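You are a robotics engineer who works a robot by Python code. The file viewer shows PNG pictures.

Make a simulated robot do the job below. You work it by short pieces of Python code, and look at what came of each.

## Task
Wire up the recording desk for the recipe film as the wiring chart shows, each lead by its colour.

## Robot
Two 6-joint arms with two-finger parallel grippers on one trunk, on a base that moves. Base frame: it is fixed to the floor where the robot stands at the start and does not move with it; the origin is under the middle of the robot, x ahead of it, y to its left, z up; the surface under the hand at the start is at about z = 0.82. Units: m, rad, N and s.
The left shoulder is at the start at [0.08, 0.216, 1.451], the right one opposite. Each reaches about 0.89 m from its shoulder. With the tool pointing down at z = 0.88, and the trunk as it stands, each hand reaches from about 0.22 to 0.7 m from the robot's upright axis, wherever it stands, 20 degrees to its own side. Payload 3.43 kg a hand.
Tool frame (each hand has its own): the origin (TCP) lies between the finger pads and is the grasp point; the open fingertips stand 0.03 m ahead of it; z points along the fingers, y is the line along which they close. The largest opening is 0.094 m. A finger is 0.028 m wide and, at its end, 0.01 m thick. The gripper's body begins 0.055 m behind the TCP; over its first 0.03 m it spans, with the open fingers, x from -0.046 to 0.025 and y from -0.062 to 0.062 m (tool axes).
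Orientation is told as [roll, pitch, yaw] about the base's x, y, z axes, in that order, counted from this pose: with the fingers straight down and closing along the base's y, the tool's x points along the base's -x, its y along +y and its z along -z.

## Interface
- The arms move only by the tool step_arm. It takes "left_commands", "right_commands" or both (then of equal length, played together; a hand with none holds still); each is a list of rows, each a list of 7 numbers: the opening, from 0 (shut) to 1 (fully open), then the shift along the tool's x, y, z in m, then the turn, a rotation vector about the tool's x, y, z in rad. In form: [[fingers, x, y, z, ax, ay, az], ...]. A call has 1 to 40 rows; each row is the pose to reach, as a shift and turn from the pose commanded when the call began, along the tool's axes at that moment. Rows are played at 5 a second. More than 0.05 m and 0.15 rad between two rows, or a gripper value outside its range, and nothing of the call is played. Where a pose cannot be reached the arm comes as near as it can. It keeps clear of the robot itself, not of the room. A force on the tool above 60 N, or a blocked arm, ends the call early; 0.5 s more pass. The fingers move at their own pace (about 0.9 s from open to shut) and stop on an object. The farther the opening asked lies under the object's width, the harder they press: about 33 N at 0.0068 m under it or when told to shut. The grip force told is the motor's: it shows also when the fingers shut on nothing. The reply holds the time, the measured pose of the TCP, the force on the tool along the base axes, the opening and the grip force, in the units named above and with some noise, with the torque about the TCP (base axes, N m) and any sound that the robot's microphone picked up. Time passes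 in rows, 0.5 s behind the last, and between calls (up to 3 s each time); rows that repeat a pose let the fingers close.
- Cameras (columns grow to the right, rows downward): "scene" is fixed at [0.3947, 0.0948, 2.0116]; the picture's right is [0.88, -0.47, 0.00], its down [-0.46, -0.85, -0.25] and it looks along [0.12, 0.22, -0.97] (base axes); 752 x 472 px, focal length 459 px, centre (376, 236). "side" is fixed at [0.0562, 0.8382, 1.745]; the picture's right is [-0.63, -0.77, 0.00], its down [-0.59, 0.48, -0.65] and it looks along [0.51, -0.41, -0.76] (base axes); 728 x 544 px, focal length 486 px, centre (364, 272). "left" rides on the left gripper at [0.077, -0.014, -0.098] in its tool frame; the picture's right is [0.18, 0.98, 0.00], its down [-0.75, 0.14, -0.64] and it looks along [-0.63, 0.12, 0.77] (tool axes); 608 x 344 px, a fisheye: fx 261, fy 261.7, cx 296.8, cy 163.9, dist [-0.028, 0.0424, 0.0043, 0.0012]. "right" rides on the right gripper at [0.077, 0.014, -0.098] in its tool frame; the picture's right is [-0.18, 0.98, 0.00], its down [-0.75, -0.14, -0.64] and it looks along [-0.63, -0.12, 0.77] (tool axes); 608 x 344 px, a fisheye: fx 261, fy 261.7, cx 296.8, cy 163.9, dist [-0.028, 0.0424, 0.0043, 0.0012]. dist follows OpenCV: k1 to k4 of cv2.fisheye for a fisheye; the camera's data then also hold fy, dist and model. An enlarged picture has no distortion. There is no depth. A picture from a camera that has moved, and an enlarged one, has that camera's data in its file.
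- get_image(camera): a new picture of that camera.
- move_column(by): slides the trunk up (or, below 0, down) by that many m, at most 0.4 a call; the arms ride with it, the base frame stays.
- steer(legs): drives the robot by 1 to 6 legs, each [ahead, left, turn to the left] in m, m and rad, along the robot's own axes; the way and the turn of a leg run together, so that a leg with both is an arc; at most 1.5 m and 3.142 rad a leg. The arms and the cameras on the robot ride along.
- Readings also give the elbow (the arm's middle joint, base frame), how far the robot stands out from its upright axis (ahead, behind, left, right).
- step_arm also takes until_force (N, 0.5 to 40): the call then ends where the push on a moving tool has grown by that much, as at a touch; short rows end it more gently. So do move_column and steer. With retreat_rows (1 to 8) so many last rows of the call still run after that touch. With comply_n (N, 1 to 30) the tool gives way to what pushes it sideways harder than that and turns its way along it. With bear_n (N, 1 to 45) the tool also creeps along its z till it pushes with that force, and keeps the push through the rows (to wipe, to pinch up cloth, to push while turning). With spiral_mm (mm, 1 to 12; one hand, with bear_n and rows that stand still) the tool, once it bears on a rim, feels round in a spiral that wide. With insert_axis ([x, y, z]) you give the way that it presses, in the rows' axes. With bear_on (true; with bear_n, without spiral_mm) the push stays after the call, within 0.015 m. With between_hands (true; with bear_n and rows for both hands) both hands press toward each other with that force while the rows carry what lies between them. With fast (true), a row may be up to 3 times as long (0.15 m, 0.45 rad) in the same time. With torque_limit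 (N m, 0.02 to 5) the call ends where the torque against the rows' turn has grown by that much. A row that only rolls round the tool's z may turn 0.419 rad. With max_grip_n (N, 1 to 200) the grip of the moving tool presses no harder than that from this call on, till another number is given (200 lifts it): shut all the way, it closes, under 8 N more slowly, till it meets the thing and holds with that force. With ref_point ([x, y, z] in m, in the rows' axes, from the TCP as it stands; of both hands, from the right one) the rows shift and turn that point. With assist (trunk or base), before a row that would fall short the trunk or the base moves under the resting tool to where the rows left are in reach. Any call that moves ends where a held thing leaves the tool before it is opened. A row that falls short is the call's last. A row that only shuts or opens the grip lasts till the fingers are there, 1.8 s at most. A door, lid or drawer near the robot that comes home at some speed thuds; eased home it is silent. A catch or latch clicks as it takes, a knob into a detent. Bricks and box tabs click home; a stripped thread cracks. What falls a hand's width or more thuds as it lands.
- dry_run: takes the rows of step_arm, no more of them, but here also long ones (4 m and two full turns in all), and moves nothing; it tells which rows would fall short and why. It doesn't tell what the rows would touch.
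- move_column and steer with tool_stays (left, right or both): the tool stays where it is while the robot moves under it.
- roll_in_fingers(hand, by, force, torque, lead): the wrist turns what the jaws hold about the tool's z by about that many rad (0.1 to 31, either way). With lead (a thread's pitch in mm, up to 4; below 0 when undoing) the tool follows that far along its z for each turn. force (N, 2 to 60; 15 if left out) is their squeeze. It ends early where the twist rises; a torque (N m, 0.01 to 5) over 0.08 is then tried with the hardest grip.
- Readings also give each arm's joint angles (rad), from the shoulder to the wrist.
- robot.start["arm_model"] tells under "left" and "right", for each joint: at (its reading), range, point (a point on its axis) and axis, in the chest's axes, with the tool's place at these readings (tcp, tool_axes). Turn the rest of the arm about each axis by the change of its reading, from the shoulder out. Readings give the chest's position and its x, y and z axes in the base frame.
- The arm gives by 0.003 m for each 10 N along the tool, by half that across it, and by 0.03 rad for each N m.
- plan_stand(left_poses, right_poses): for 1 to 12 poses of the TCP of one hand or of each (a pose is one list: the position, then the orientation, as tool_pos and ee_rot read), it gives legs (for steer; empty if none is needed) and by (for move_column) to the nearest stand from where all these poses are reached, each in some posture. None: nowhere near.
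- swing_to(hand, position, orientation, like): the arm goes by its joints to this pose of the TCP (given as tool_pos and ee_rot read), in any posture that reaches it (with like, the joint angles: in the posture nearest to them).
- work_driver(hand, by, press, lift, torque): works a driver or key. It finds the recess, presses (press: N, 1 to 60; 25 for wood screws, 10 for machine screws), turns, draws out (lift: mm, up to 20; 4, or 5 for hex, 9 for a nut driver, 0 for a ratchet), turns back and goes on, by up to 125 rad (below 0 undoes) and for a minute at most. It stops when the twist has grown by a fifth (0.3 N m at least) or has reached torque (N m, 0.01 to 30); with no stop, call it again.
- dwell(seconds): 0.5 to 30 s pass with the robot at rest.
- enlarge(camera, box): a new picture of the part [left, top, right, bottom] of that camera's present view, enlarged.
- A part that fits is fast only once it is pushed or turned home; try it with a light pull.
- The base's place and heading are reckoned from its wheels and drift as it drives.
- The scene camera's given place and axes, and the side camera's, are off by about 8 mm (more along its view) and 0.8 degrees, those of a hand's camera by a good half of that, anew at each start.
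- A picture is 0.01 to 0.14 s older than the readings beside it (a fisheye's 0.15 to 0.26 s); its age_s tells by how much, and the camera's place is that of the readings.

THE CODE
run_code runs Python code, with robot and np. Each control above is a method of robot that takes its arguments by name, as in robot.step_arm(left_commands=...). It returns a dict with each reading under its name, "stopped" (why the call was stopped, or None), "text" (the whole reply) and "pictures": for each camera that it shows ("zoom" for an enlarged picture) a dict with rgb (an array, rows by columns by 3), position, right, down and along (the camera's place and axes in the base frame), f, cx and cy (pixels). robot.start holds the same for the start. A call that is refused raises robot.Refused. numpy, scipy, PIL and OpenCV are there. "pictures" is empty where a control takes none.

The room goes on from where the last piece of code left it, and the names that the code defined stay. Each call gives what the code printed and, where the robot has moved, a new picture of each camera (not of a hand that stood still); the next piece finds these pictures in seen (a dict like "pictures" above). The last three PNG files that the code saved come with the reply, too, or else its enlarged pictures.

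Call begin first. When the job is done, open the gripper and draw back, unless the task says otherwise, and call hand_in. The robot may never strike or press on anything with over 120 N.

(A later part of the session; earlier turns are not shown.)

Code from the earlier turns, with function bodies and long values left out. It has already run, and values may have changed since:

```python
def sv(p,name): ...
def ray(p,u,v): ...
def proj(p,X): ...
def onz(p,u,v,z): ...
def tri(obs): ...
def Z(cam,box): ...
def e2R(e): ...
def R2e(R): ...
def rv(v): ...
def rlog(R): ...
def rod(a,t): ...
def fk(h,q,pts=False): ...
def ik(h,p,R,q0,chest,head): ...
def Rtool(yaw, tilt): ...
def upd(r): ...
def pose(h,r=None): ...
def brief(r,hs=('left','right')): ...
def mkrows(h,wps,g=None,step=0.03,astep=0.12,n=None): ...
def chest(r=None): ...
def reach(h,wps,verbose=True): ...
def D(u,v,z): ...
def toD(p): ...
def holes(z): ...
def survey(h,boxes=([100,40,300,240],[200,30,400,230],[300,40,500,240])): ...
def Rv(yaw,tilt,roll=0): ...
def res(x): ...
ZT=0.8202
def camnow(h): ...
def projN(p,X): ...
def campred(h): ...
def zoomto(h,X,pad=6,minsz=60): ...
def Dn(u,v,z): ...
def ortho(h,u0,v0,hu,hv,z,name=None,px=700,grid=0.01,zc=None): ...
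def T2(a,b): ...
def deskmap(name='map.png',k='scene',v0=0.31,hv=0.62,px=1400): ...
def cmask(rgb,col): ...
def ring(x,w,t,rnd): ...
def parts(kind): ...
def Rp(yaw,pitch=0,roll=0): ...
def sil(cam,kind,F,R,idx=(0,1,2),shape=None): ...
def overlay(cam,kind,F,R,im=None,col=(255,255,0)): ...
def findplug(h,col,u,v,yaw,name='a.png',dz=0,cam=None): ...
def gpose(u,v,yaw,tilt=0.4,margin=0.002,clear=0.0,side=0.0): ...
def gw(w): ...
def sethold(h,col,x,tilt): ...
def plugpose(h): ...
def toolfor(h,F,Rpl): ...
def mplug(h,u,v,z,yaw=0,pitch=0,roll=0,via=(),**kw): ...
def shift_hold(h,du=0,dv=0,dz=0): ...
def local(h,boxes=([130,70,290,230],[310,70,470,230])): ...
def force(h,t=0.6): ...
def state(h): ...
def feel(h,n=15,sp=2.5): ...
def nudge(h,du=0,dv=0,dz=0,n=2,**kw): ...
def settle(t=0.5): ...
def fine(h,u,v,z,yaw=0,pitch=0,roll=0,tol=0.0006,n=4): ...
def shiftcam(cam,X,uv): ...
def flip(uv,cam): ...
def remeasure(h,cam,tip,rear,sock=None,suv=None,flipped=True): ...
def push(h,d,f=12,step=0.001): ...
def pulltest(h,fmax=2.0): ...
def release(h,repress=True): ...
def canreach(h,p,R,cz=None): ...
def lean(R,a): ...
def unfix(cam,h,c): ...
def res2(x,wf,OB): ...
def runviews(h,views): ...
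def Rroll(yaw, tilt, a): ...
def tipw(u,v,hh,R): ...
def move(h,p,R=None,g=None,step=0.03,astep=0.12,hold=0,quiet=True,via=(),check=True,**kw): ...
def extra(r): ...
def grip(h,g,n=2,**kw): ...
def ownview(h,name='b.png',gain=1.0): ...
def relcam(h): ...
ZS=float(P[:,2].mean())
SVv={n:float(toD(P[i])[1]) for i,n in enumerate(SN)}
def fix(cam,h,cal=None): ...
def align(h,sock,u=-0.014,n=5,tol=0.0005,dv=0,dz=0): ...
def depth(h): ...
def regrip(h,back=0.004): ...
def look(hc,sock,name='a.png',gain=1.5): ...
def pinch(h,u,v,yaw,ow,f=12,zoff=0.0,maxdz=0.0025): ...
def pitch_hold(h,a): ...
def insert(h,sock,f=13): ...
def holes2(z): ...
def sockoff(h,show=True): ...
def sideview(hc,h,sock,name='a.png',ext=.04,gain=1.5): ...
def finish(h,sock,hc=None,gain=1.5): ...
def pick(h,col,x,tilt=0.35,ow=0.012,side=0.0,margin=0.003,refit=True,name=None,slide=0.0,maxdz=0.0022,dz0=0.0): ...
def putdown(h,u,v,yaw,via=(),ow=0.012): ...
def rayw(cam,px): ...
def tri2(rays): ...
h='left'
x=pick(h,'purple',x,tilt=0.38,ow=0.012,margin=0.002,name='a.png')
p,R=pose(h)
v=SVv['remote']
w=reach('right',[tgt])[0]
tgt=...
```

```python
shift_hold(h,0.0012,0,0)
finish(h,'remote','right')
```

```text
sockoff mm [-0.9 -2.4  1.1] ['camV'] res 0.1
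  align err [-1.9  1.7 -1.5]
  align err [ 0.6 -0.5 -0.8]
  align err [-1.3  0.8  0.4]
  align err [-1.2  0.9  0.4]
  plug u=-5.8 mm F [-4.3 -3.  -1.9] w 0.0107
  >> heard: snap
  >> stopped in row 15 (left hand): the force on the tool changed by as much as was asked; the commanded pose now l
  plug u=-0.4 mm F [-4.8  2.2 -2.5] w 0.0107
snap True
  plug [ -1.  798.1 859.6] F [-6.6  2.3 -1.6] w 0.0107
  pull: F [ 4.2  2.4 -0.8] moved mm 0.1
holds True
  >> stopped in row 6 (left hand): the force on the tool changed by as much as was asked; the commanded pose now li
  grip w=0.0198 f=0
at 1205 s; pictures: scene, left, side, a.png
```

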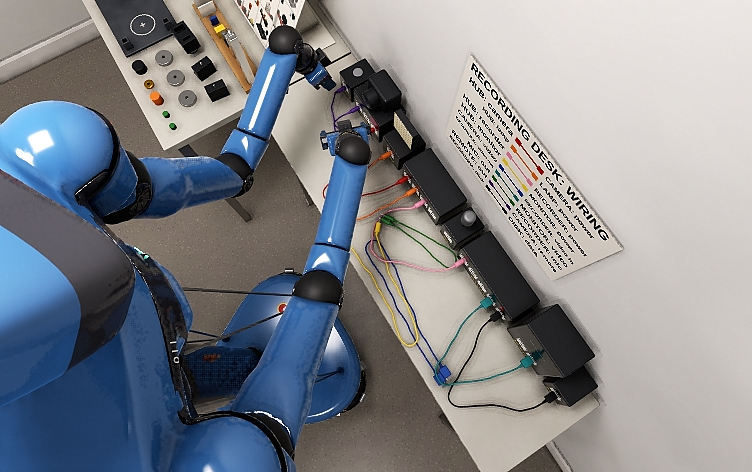

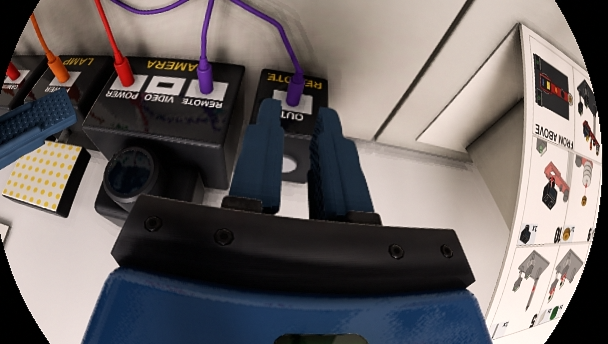

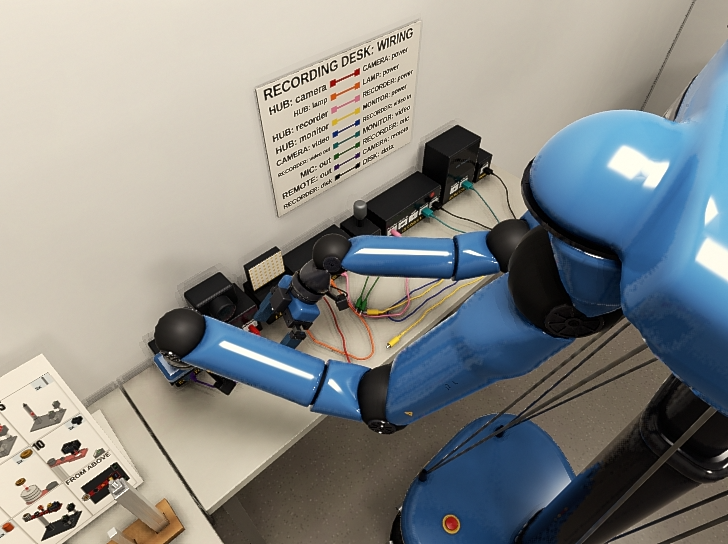

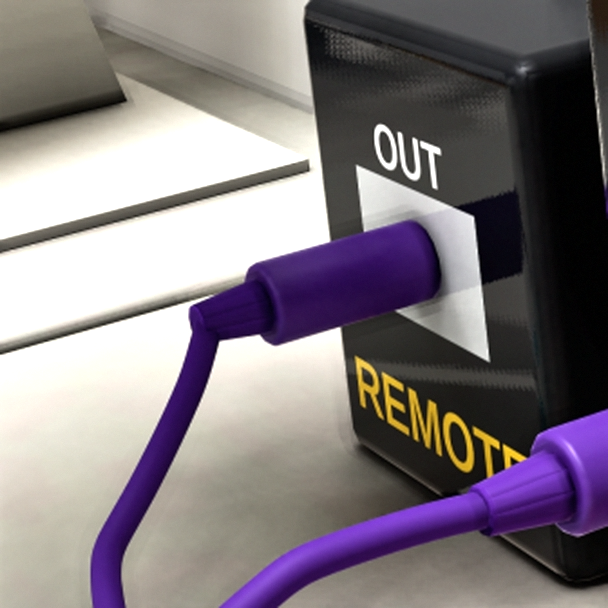

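```python
move('right',D(-.13,.33,1.0),lean(Rv(1.3,.3),0.25),via=[(D(-.12,.55,.98),Rv(1.25,.6))],step=0.025,hold=2)
move('left',D(-.12,.72,1.0),Rv(0.1,.45),g=gw(0.03),step=0.02,hold=2); settle(0.6)
ortho('right',-0.13,0.33,0.135,0.17,ZT+.003,'a.png',px=1000)
sv(Z('side',[340,210,530,360]),'b.png')
```

```text
at 1211 s; pictures: scene, right, left, side, a.png, b.png
```

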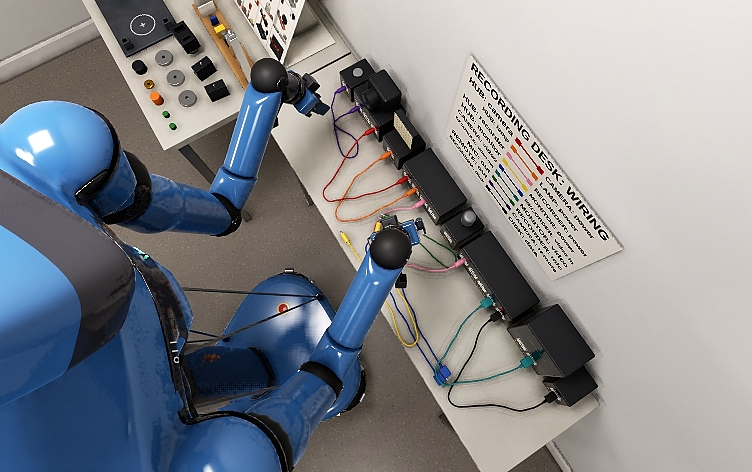

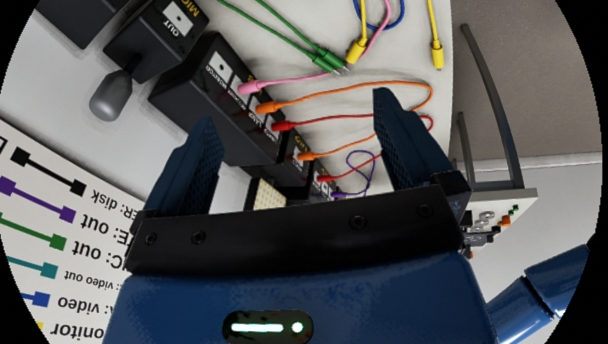

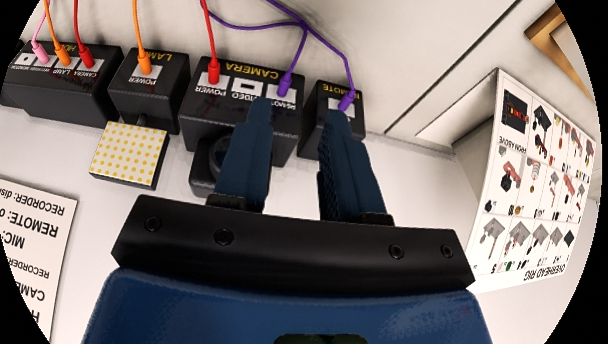

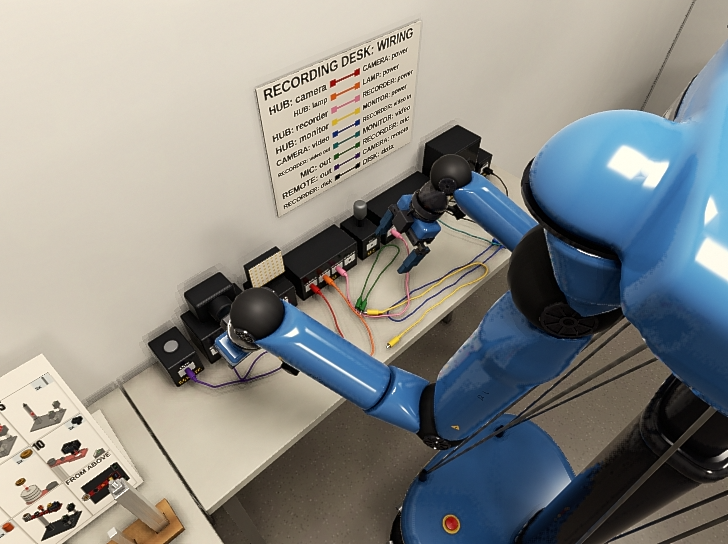

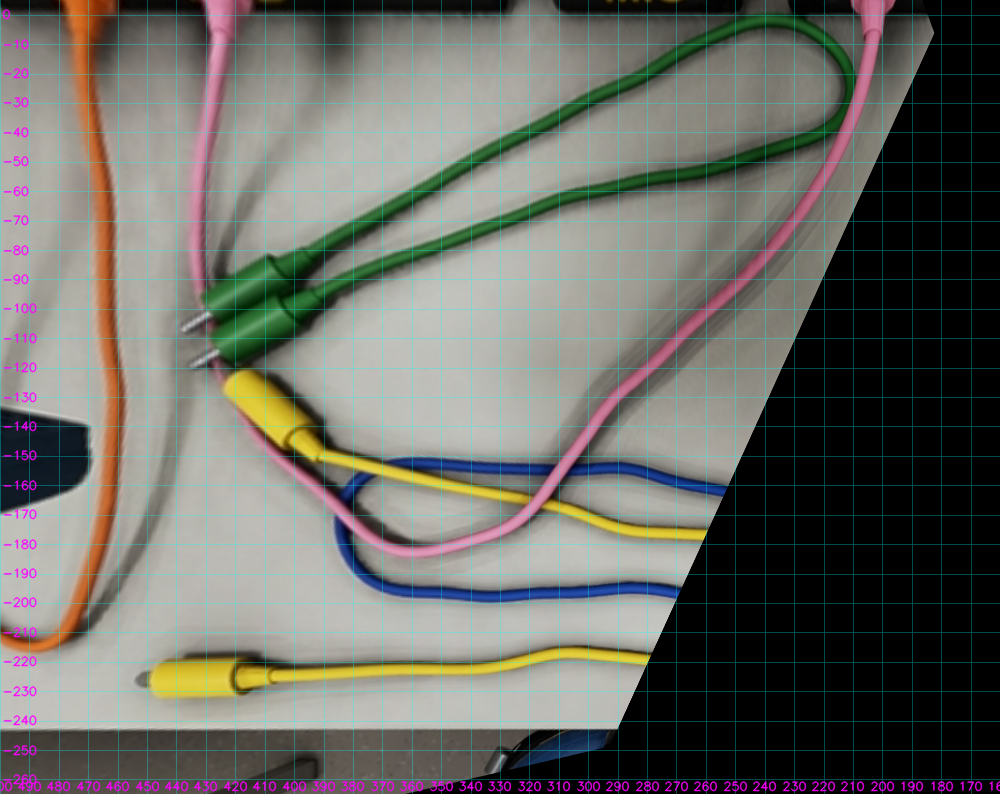

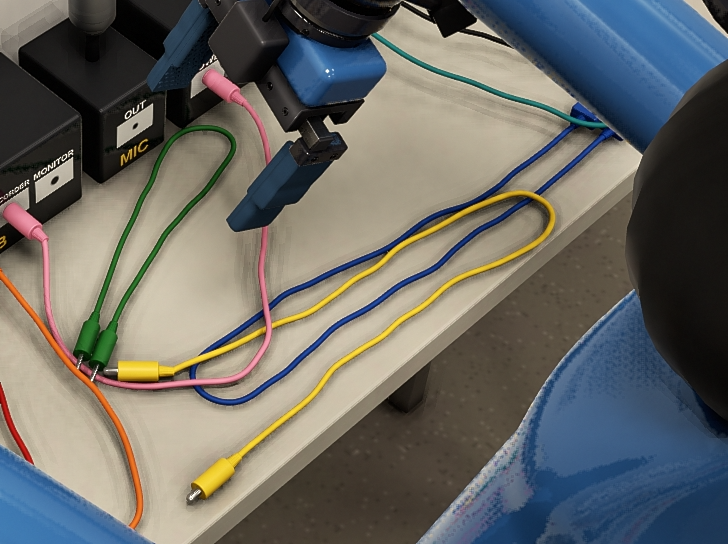

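```python
h='right'
p,R=gpose(-.226,.446,1.55,0.45)
print(reach(h,[(p+[0,0,0.05],R),(p,R)])[0])
move(h,p+[0,0,0.05],R,g=gw(.025),hold=2); settle(0.6)
x=findplug(h,'yellow',-.226,.446,1.55,name='a.png')
```

```text
(np.float64(5.061494864727872e-06), np.float64(0.2897109409358245))
plug yellow u,v,yaw [-0.2258  0.4392  1.6033] fill 0.978
at 1213 s; pictures: scene, right, side, a.png
```

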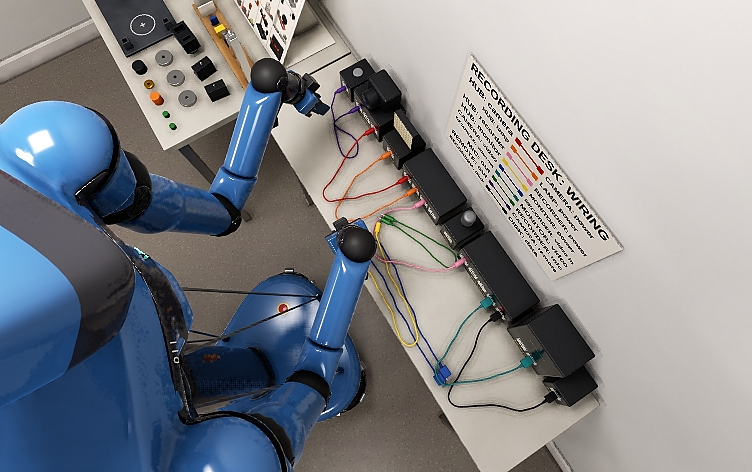

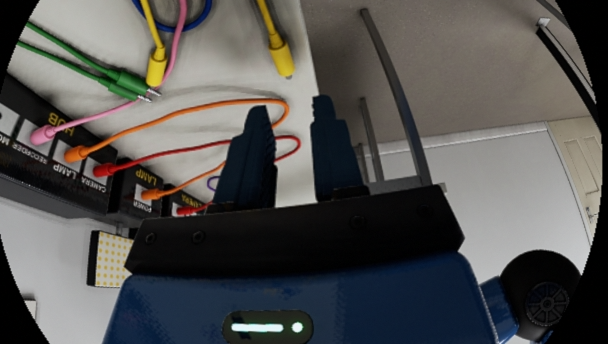

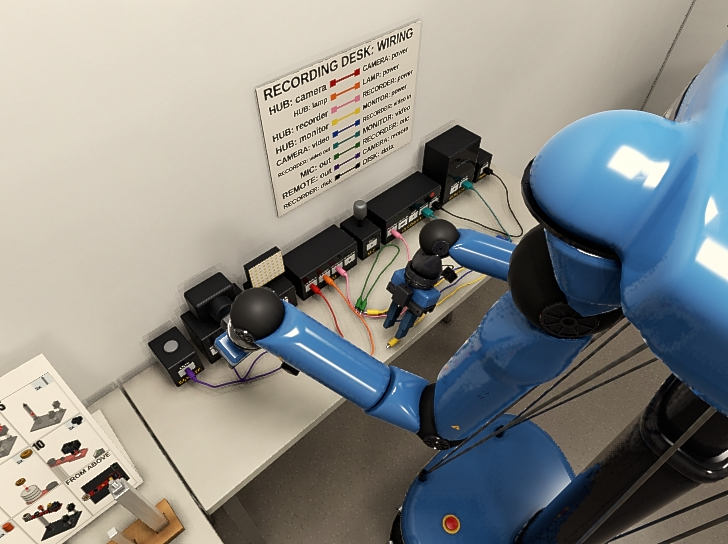

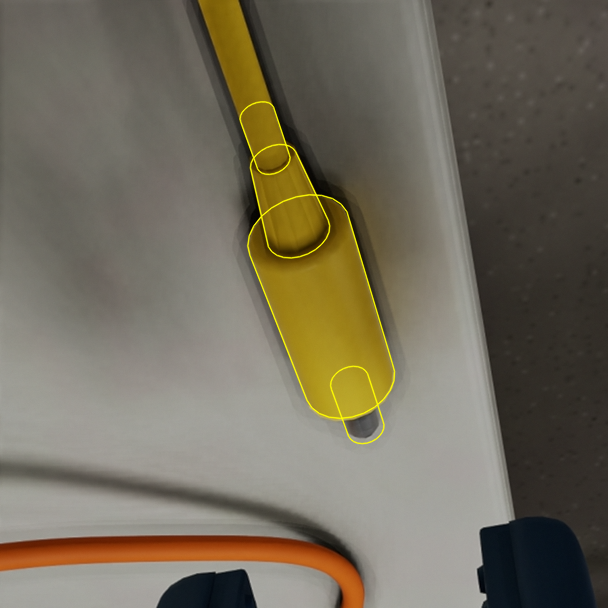

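```python
x=pick(h,'yellow',x,tilt=0.45,ow=0.012,margin=0.0025,name='a.png')
p,R=pose(h); move(h,p+[0,0,0.04],R,step=0.008,hold=1)
v=SVv['monP']
wp=[(-.16,.40,.97,1.3),(-.10,.27,1.04,0.8),(-.08,.12,1.02,0.3),(-.065,0.0,.94,0.0),(-.045,v,ZS+.012,0)]
print(reach(h,[toolfor(h,D(*w[:3]),Rp(w[3])) for w in wp])[0])
mplug(h,*wp[1],via=wp[:1],step=0.015,astep=0.06); settle(0.5)
sv(Z('side',[340,160,560,360]),'b.png')
```

```text
plug yellow u,v,yaw [-0.2249  0.4396  1.5964] fill 0.975
touch dz -0.0006
  grip w=0.0115 f=33
hold [-0.0139  0.      0.0354]
(np.float64(6.958318789860608e-06), np.float64(0.011665590394260628))
at 1226 s; pictures: scene, right, side, a.png, b.png
```

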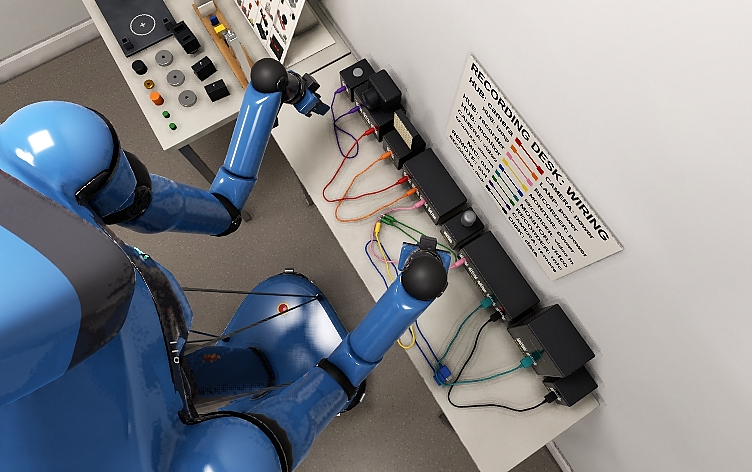

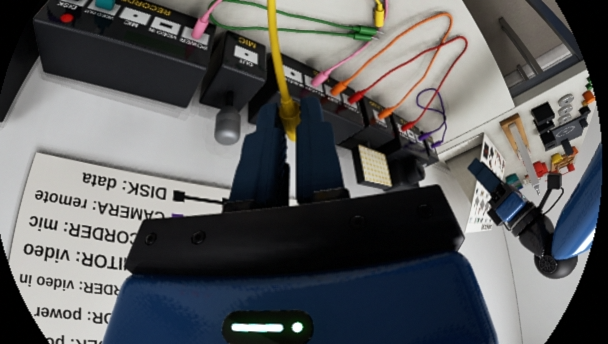

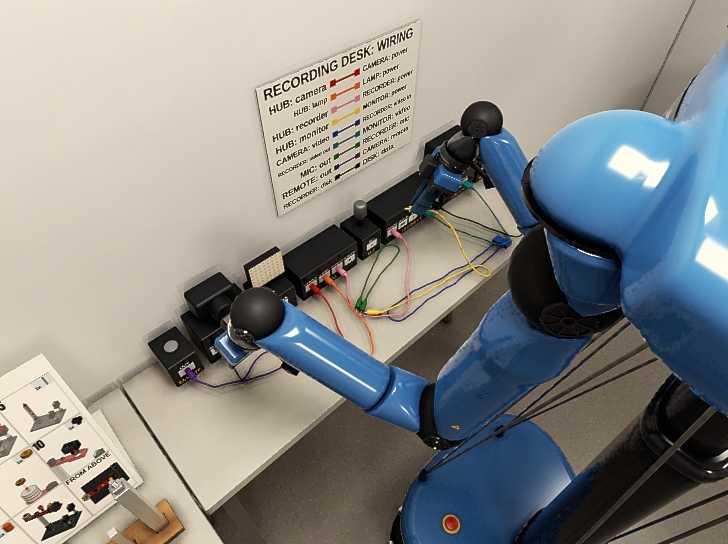

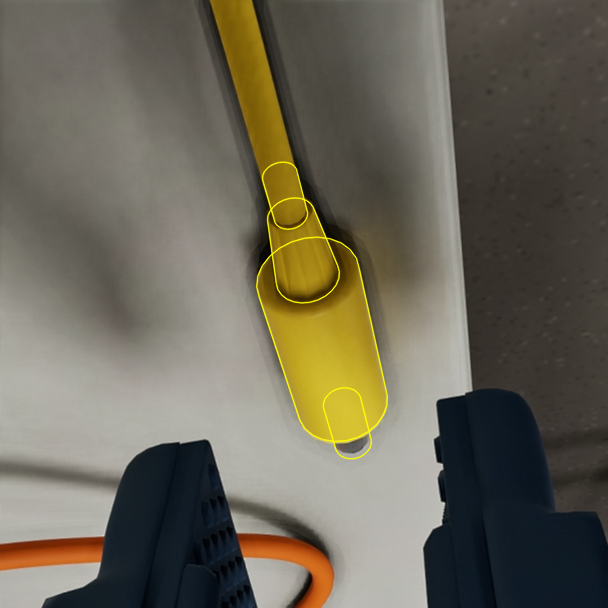

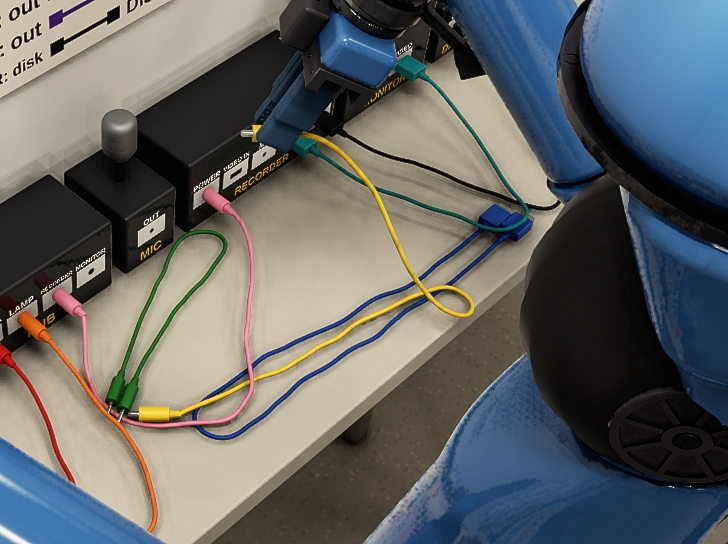

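```python
mplug(h,-.075,-0.03,1.02,0.0,via=[wp[2]],step=0.015,astep=0.06)
mplug(h,*wp[4],via=[(-.06,v,.93,0)],step=0.012,astep=0.06); settle(0.5)
sv(Z('side',[340,160,560,360]),'b.png')
tgt=(D(-.10,v+.165,.94),Rv(-1.25,.7)); via=[(D(-.12,.45,1.02),Rv(-0.5,.6)),(D(-.11,v+.22,1.0),Rv(-1.2,.7))]
print(reach('left',via+[tgt])[0])
```

```text
(np.float64(9.654397010239602e-06), np.float64(0.24830392574309057))
at 1234 s; pictures: scene, right, side, b.png
```

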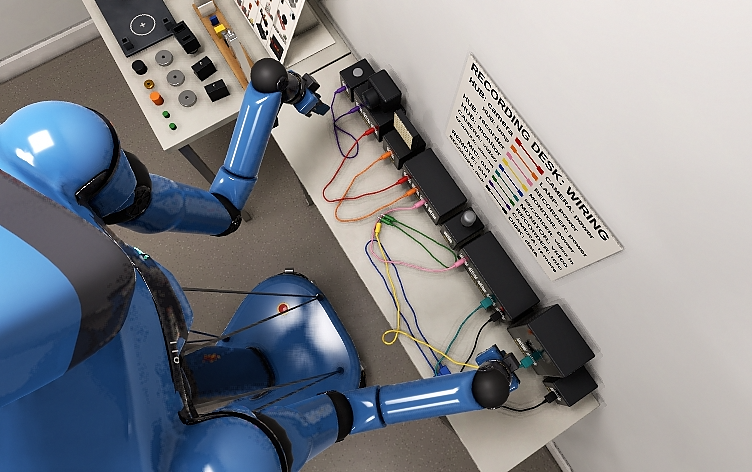

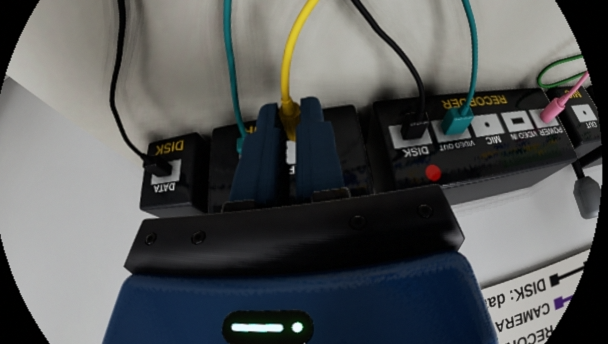

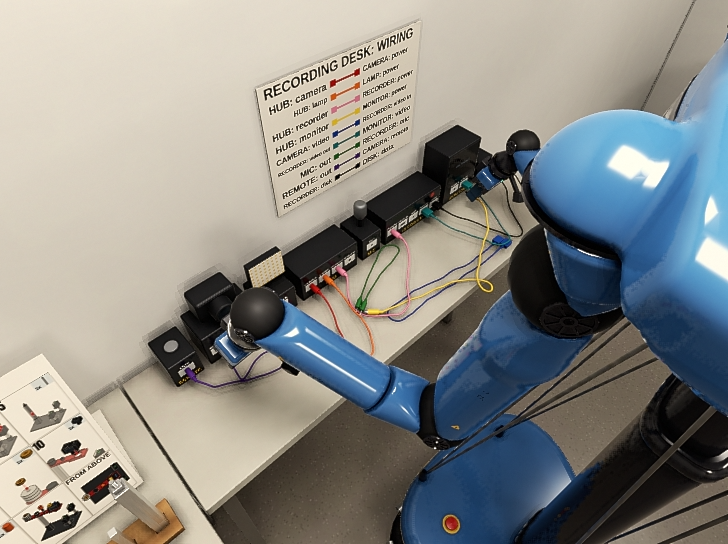

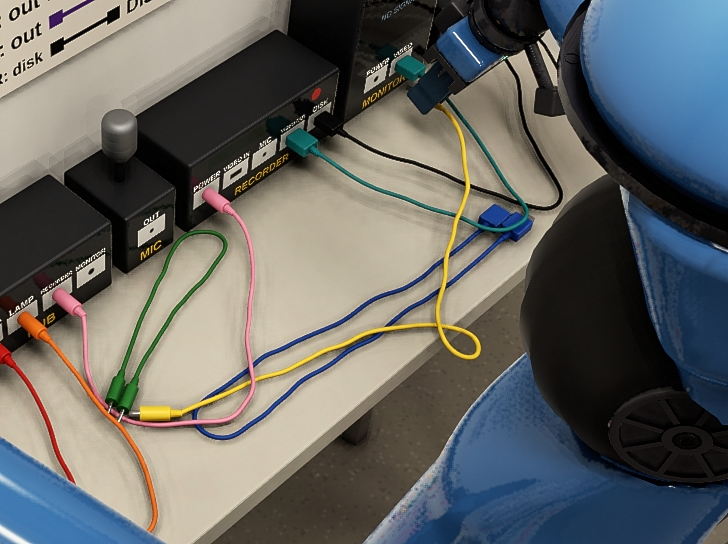

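```python
move('left',*via[0],g=1.0,step=0.025,astep=0.1)
move('left',*tgt,via=via[1:],step=0.025,astep=0.1)
align(h,'monP',u=-0.018,n=2)
ownview(h,'b.png',1.5); sideview('left',h,'monP','c.png',ext=.03)
```

```text
sockoff mm [ 0.4 -1.3 -2. ] ['recVI'] res 0.1
  align err [-2.2  1.1  1.8]
  align err [-0.5  1.7  0.1]
  anchored on monP
  px/mm 7.0
at 1245 s; pictures: scene, right, left, side, b.png, c.png
```

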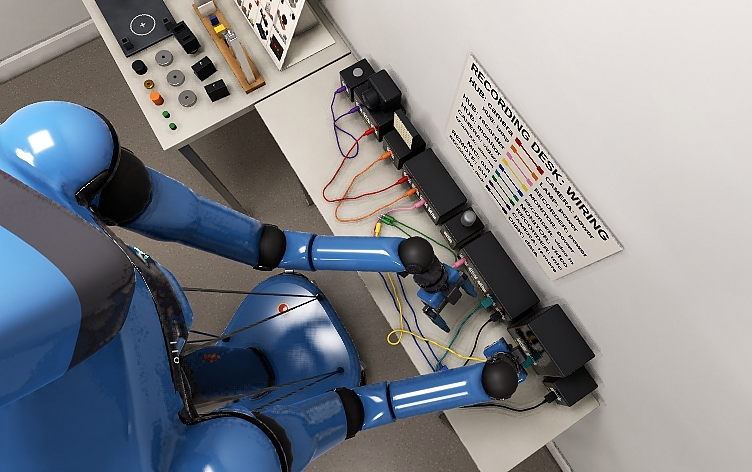

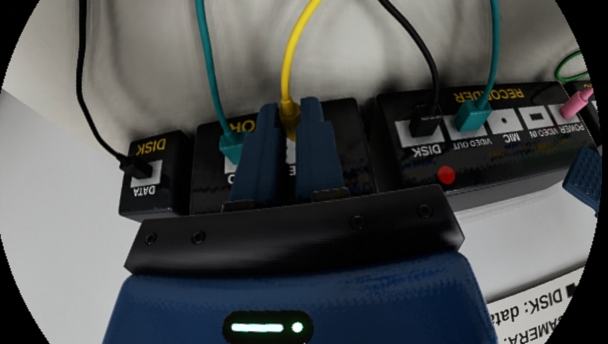

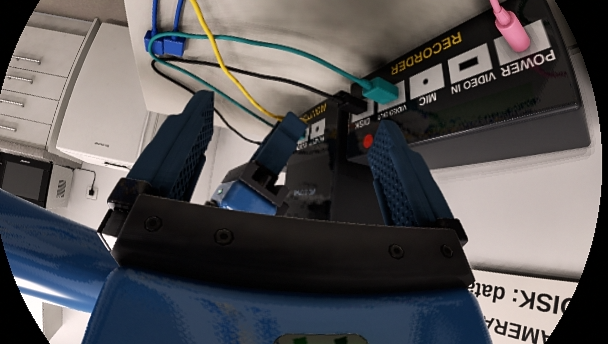

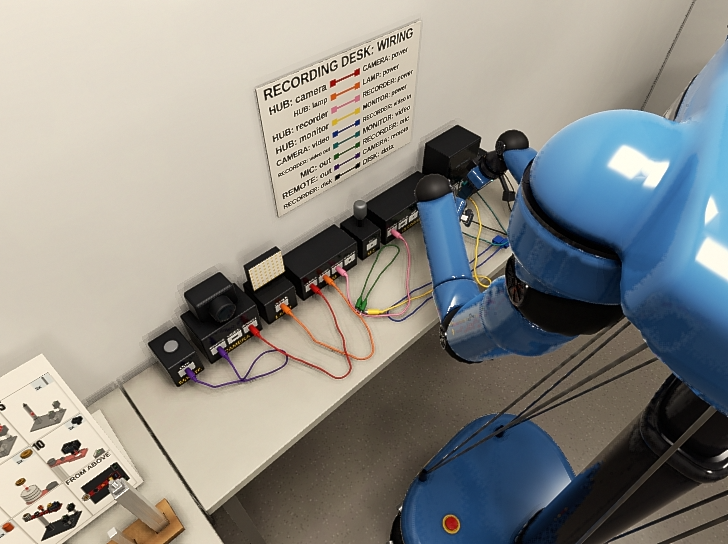

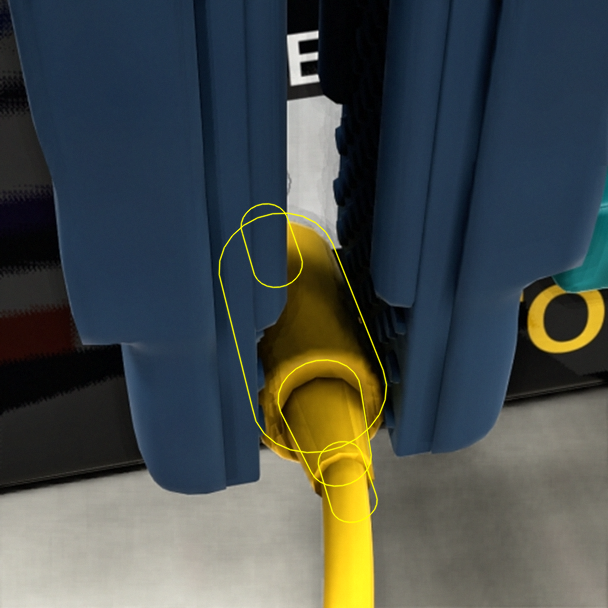

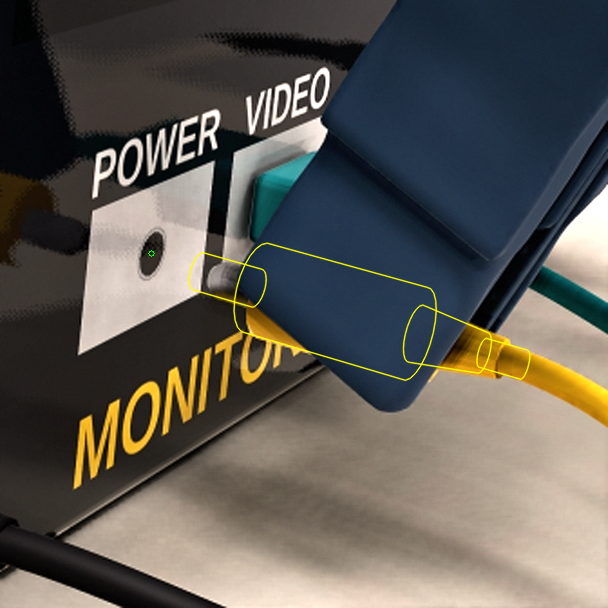

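```python
shift_hold(h,-0.0018,0,0)
finish(h,'monP','left')
```

```text
sockoff mm [-0.1 -0.4  0.1] ['recM', 'recVI'] res 0.1
  align err [-1.5  1.   0.9]
  align err [-0.9 -0.1  0.6]
  align err [ 0.3 -0.5 -0.1]
  >> stopped in row 10 (right hand): the force on the tool changed by as much as was asked; the commanded pose now 
  plug u=-6.9 mm F [-1.4  2.5  1.2] w 0.0116
  >> heard: snap
  >> stopped in row 15 (right hand): the force on the tool changed by as much as was asked; the commanded pose now 
  plug u=-0.4 mm F [-3.8  1.  -0.5] w 0.0116
snap True
  plug [ -0.4 -41.6 859. ] F [-4.5  0.7 -0.3] w 0.0116
  pull: F [ 2.9  1.1 -1.7] moved mm -0.1
holds True
  >> stopped in row 6 (right hand): the force on the tool changed by as much as was asked; the commanded pose now l
  grip w=0.0206 f=0
at 1266 s; pictures: scene, right, side, a.png
```

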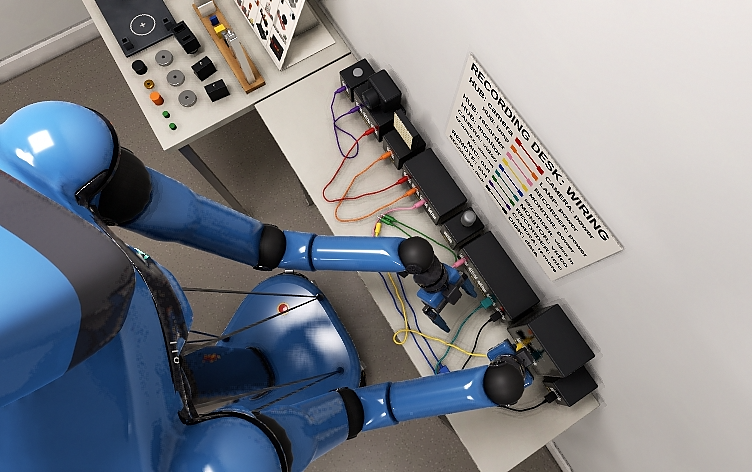

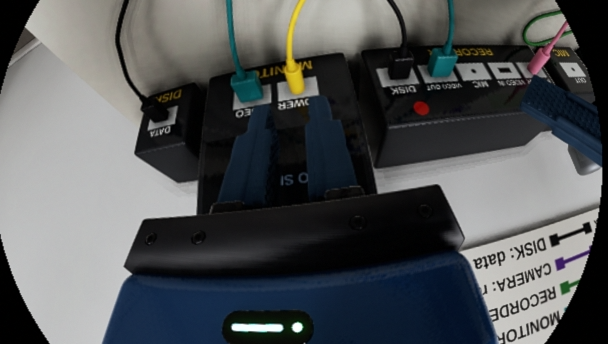

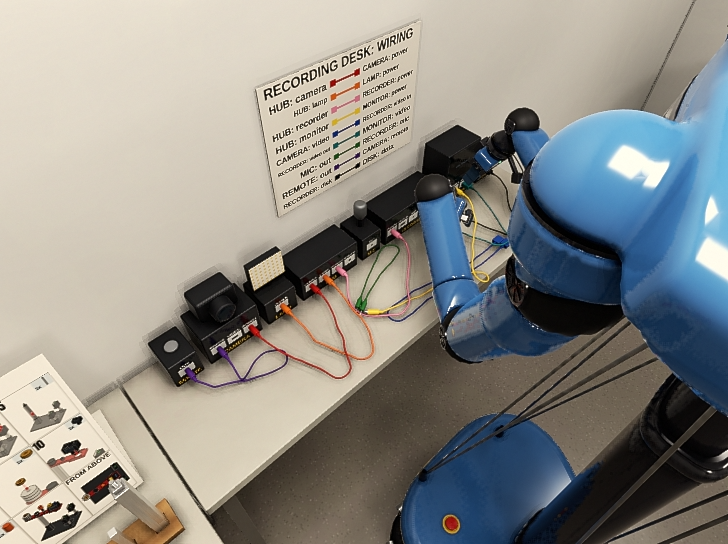

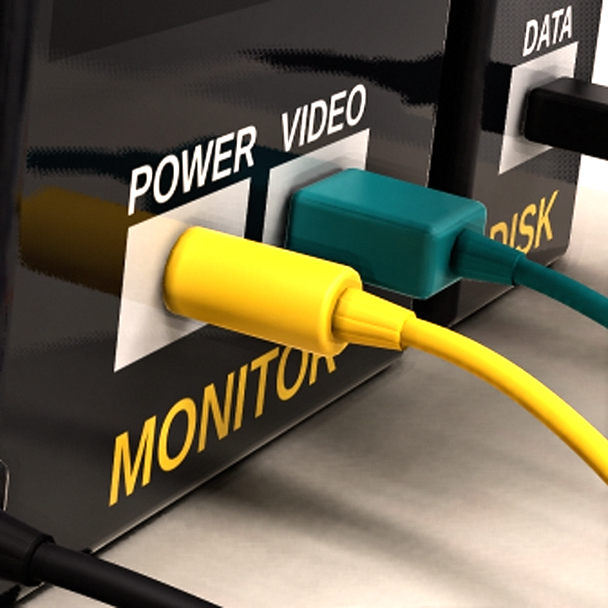

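```python
move('right',D(-.15,-.14,.99),Rv(0,.5),g=gw(0.03),step=0.02)
move('left',D(-.13,.62,1.03),Rv(-0.3,.6),via=[(D(-.11,.3,1.02),Rv(-1.0,.7))],g=gw(0.03),step=0.025,hold=2); settle(0.6)
ortho('scene',-0.13,0.19,0.15,0.30,ZT+.003,'a.png',px=1300,grid=0.02)
sv(Z('side',[340,180,540,340]),'b.png')
```

```text
at 1274 s; pictures: scene, right, left, side, a.png, b.png
```

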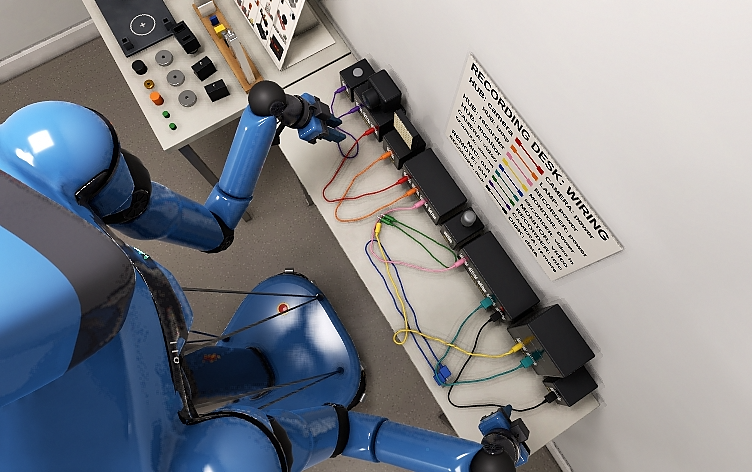

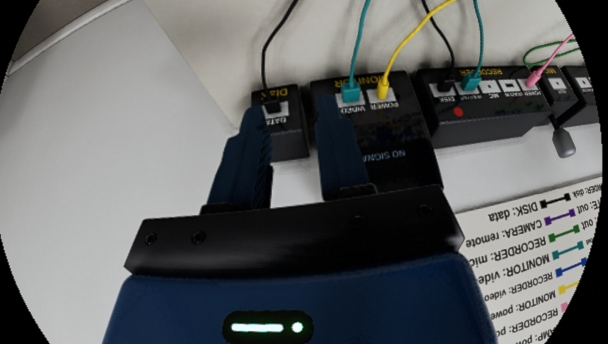

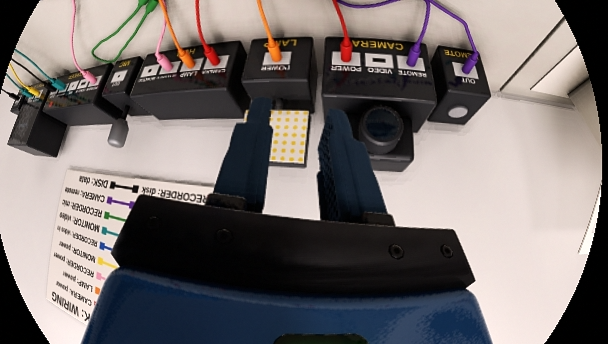

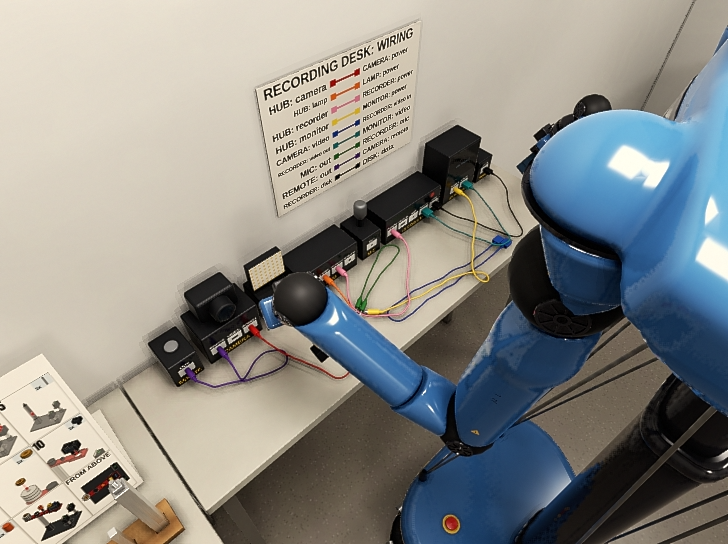

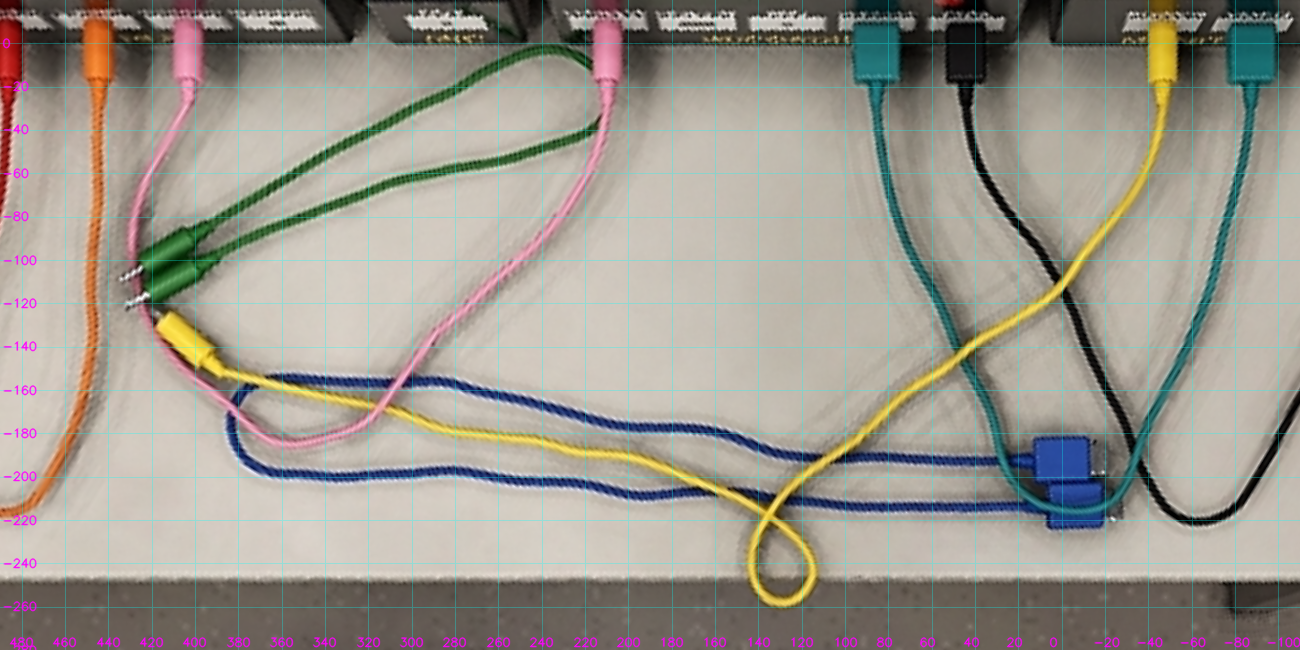

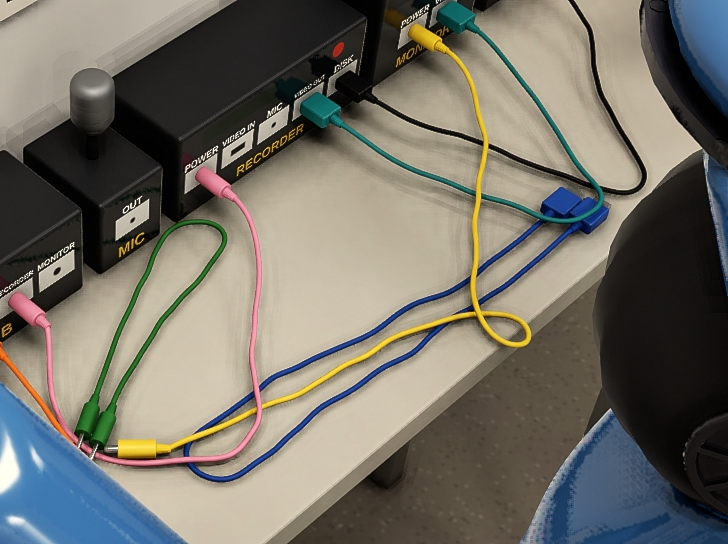

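```python
h='left'
for tgt in [(D(-.18,.155,.89),Rv(-1.85,0.0)),(D(-.18,.155,.85),Rv(-1.85,0.0)),(D(-.14,.245,.85),Rv(-1.9,0.0))]:
    print(reach('left',[(D(-.14,.35,1.0),Rv(-1.0,.5)),(tgt[0]+[0,0,.05],tgt[1]),tgt])[0], reach('right',[(tgt[0]+[0,0,.05],tgt[1]@rv([0,0,np.pi])),(tgt[0],tgt[1]@rv([0,0,np.pi]))])[0])
move(h,D(-.18,.17,.90),Rv(-1.7,0.1),via=[(D(-.14,.35,1.0),Rv(-1.0,.5))],g=gw(0.014),hold=2); settle(0.6)
ortho('left',-0.17,0.15,0.07,0.12,ZT+.002,'a.png',px=900)
```

```text
(np.float64(2.7386099779566623e-05), np.float64(0.11201276979144326)) (np.float64(0.017692091376962444), np.float64(0.0))
(np.float64(4.0158480034730415e-05), np.float64(0.19616165289788556)) (np.float64(1.2044586253226019e-05), np.float64(0.07853579615099271))
(np.float64(1.0336111558378015e-05), np.float64(0.1669285956534261)) (np.float64(1.574417152358814e-05), np.float64(0.11495267707692003))
at 1279 s; pictures: scene, left, side, a.png
```

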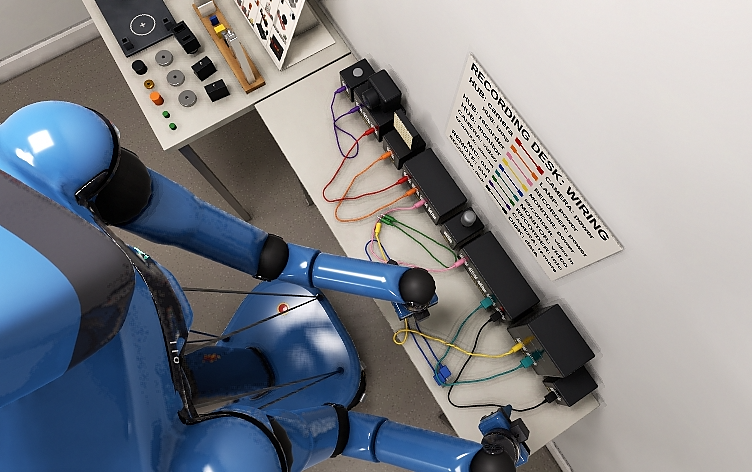

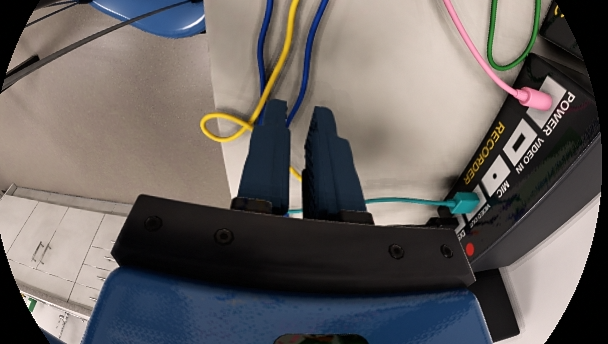

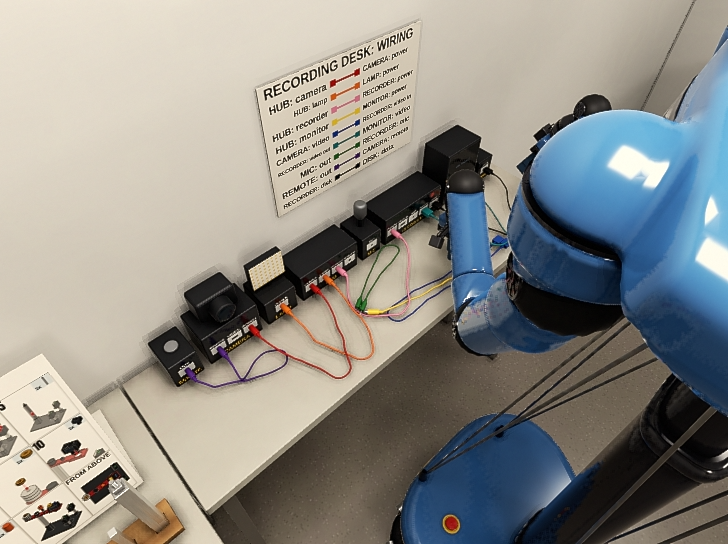

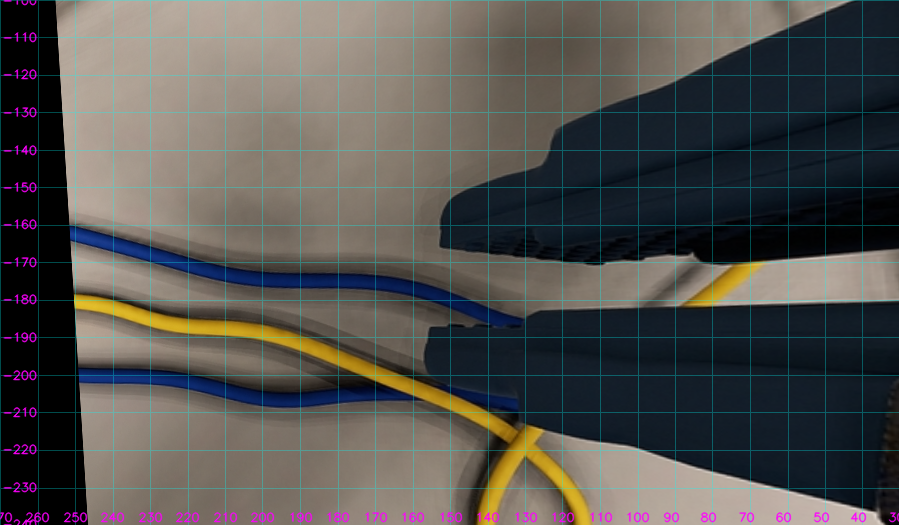

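```python
ok=pinch(h,-.1785,.157,-1.87,0.012,f=10); print(ok)
if ok:
    r=move(h,D(-.137,.245,ZT+.036),Rv(-1.95,0),via=[(D(-.174,.168,ZT+.036),Rv(-1.87,0))],step=0.005,astep=0.04,until_force=5); print(r['stopped']); settle(0.5)
    ortho('scene',-0.13,0.19,0.15,0.30,ZT+.003,'a.png',px=1300,grid=0.02)
```

```text
touch dz -0.0011
  grip w=0.0032 f=11
True
None
at 1291 s; pictures: scene, left, side, a.png
```

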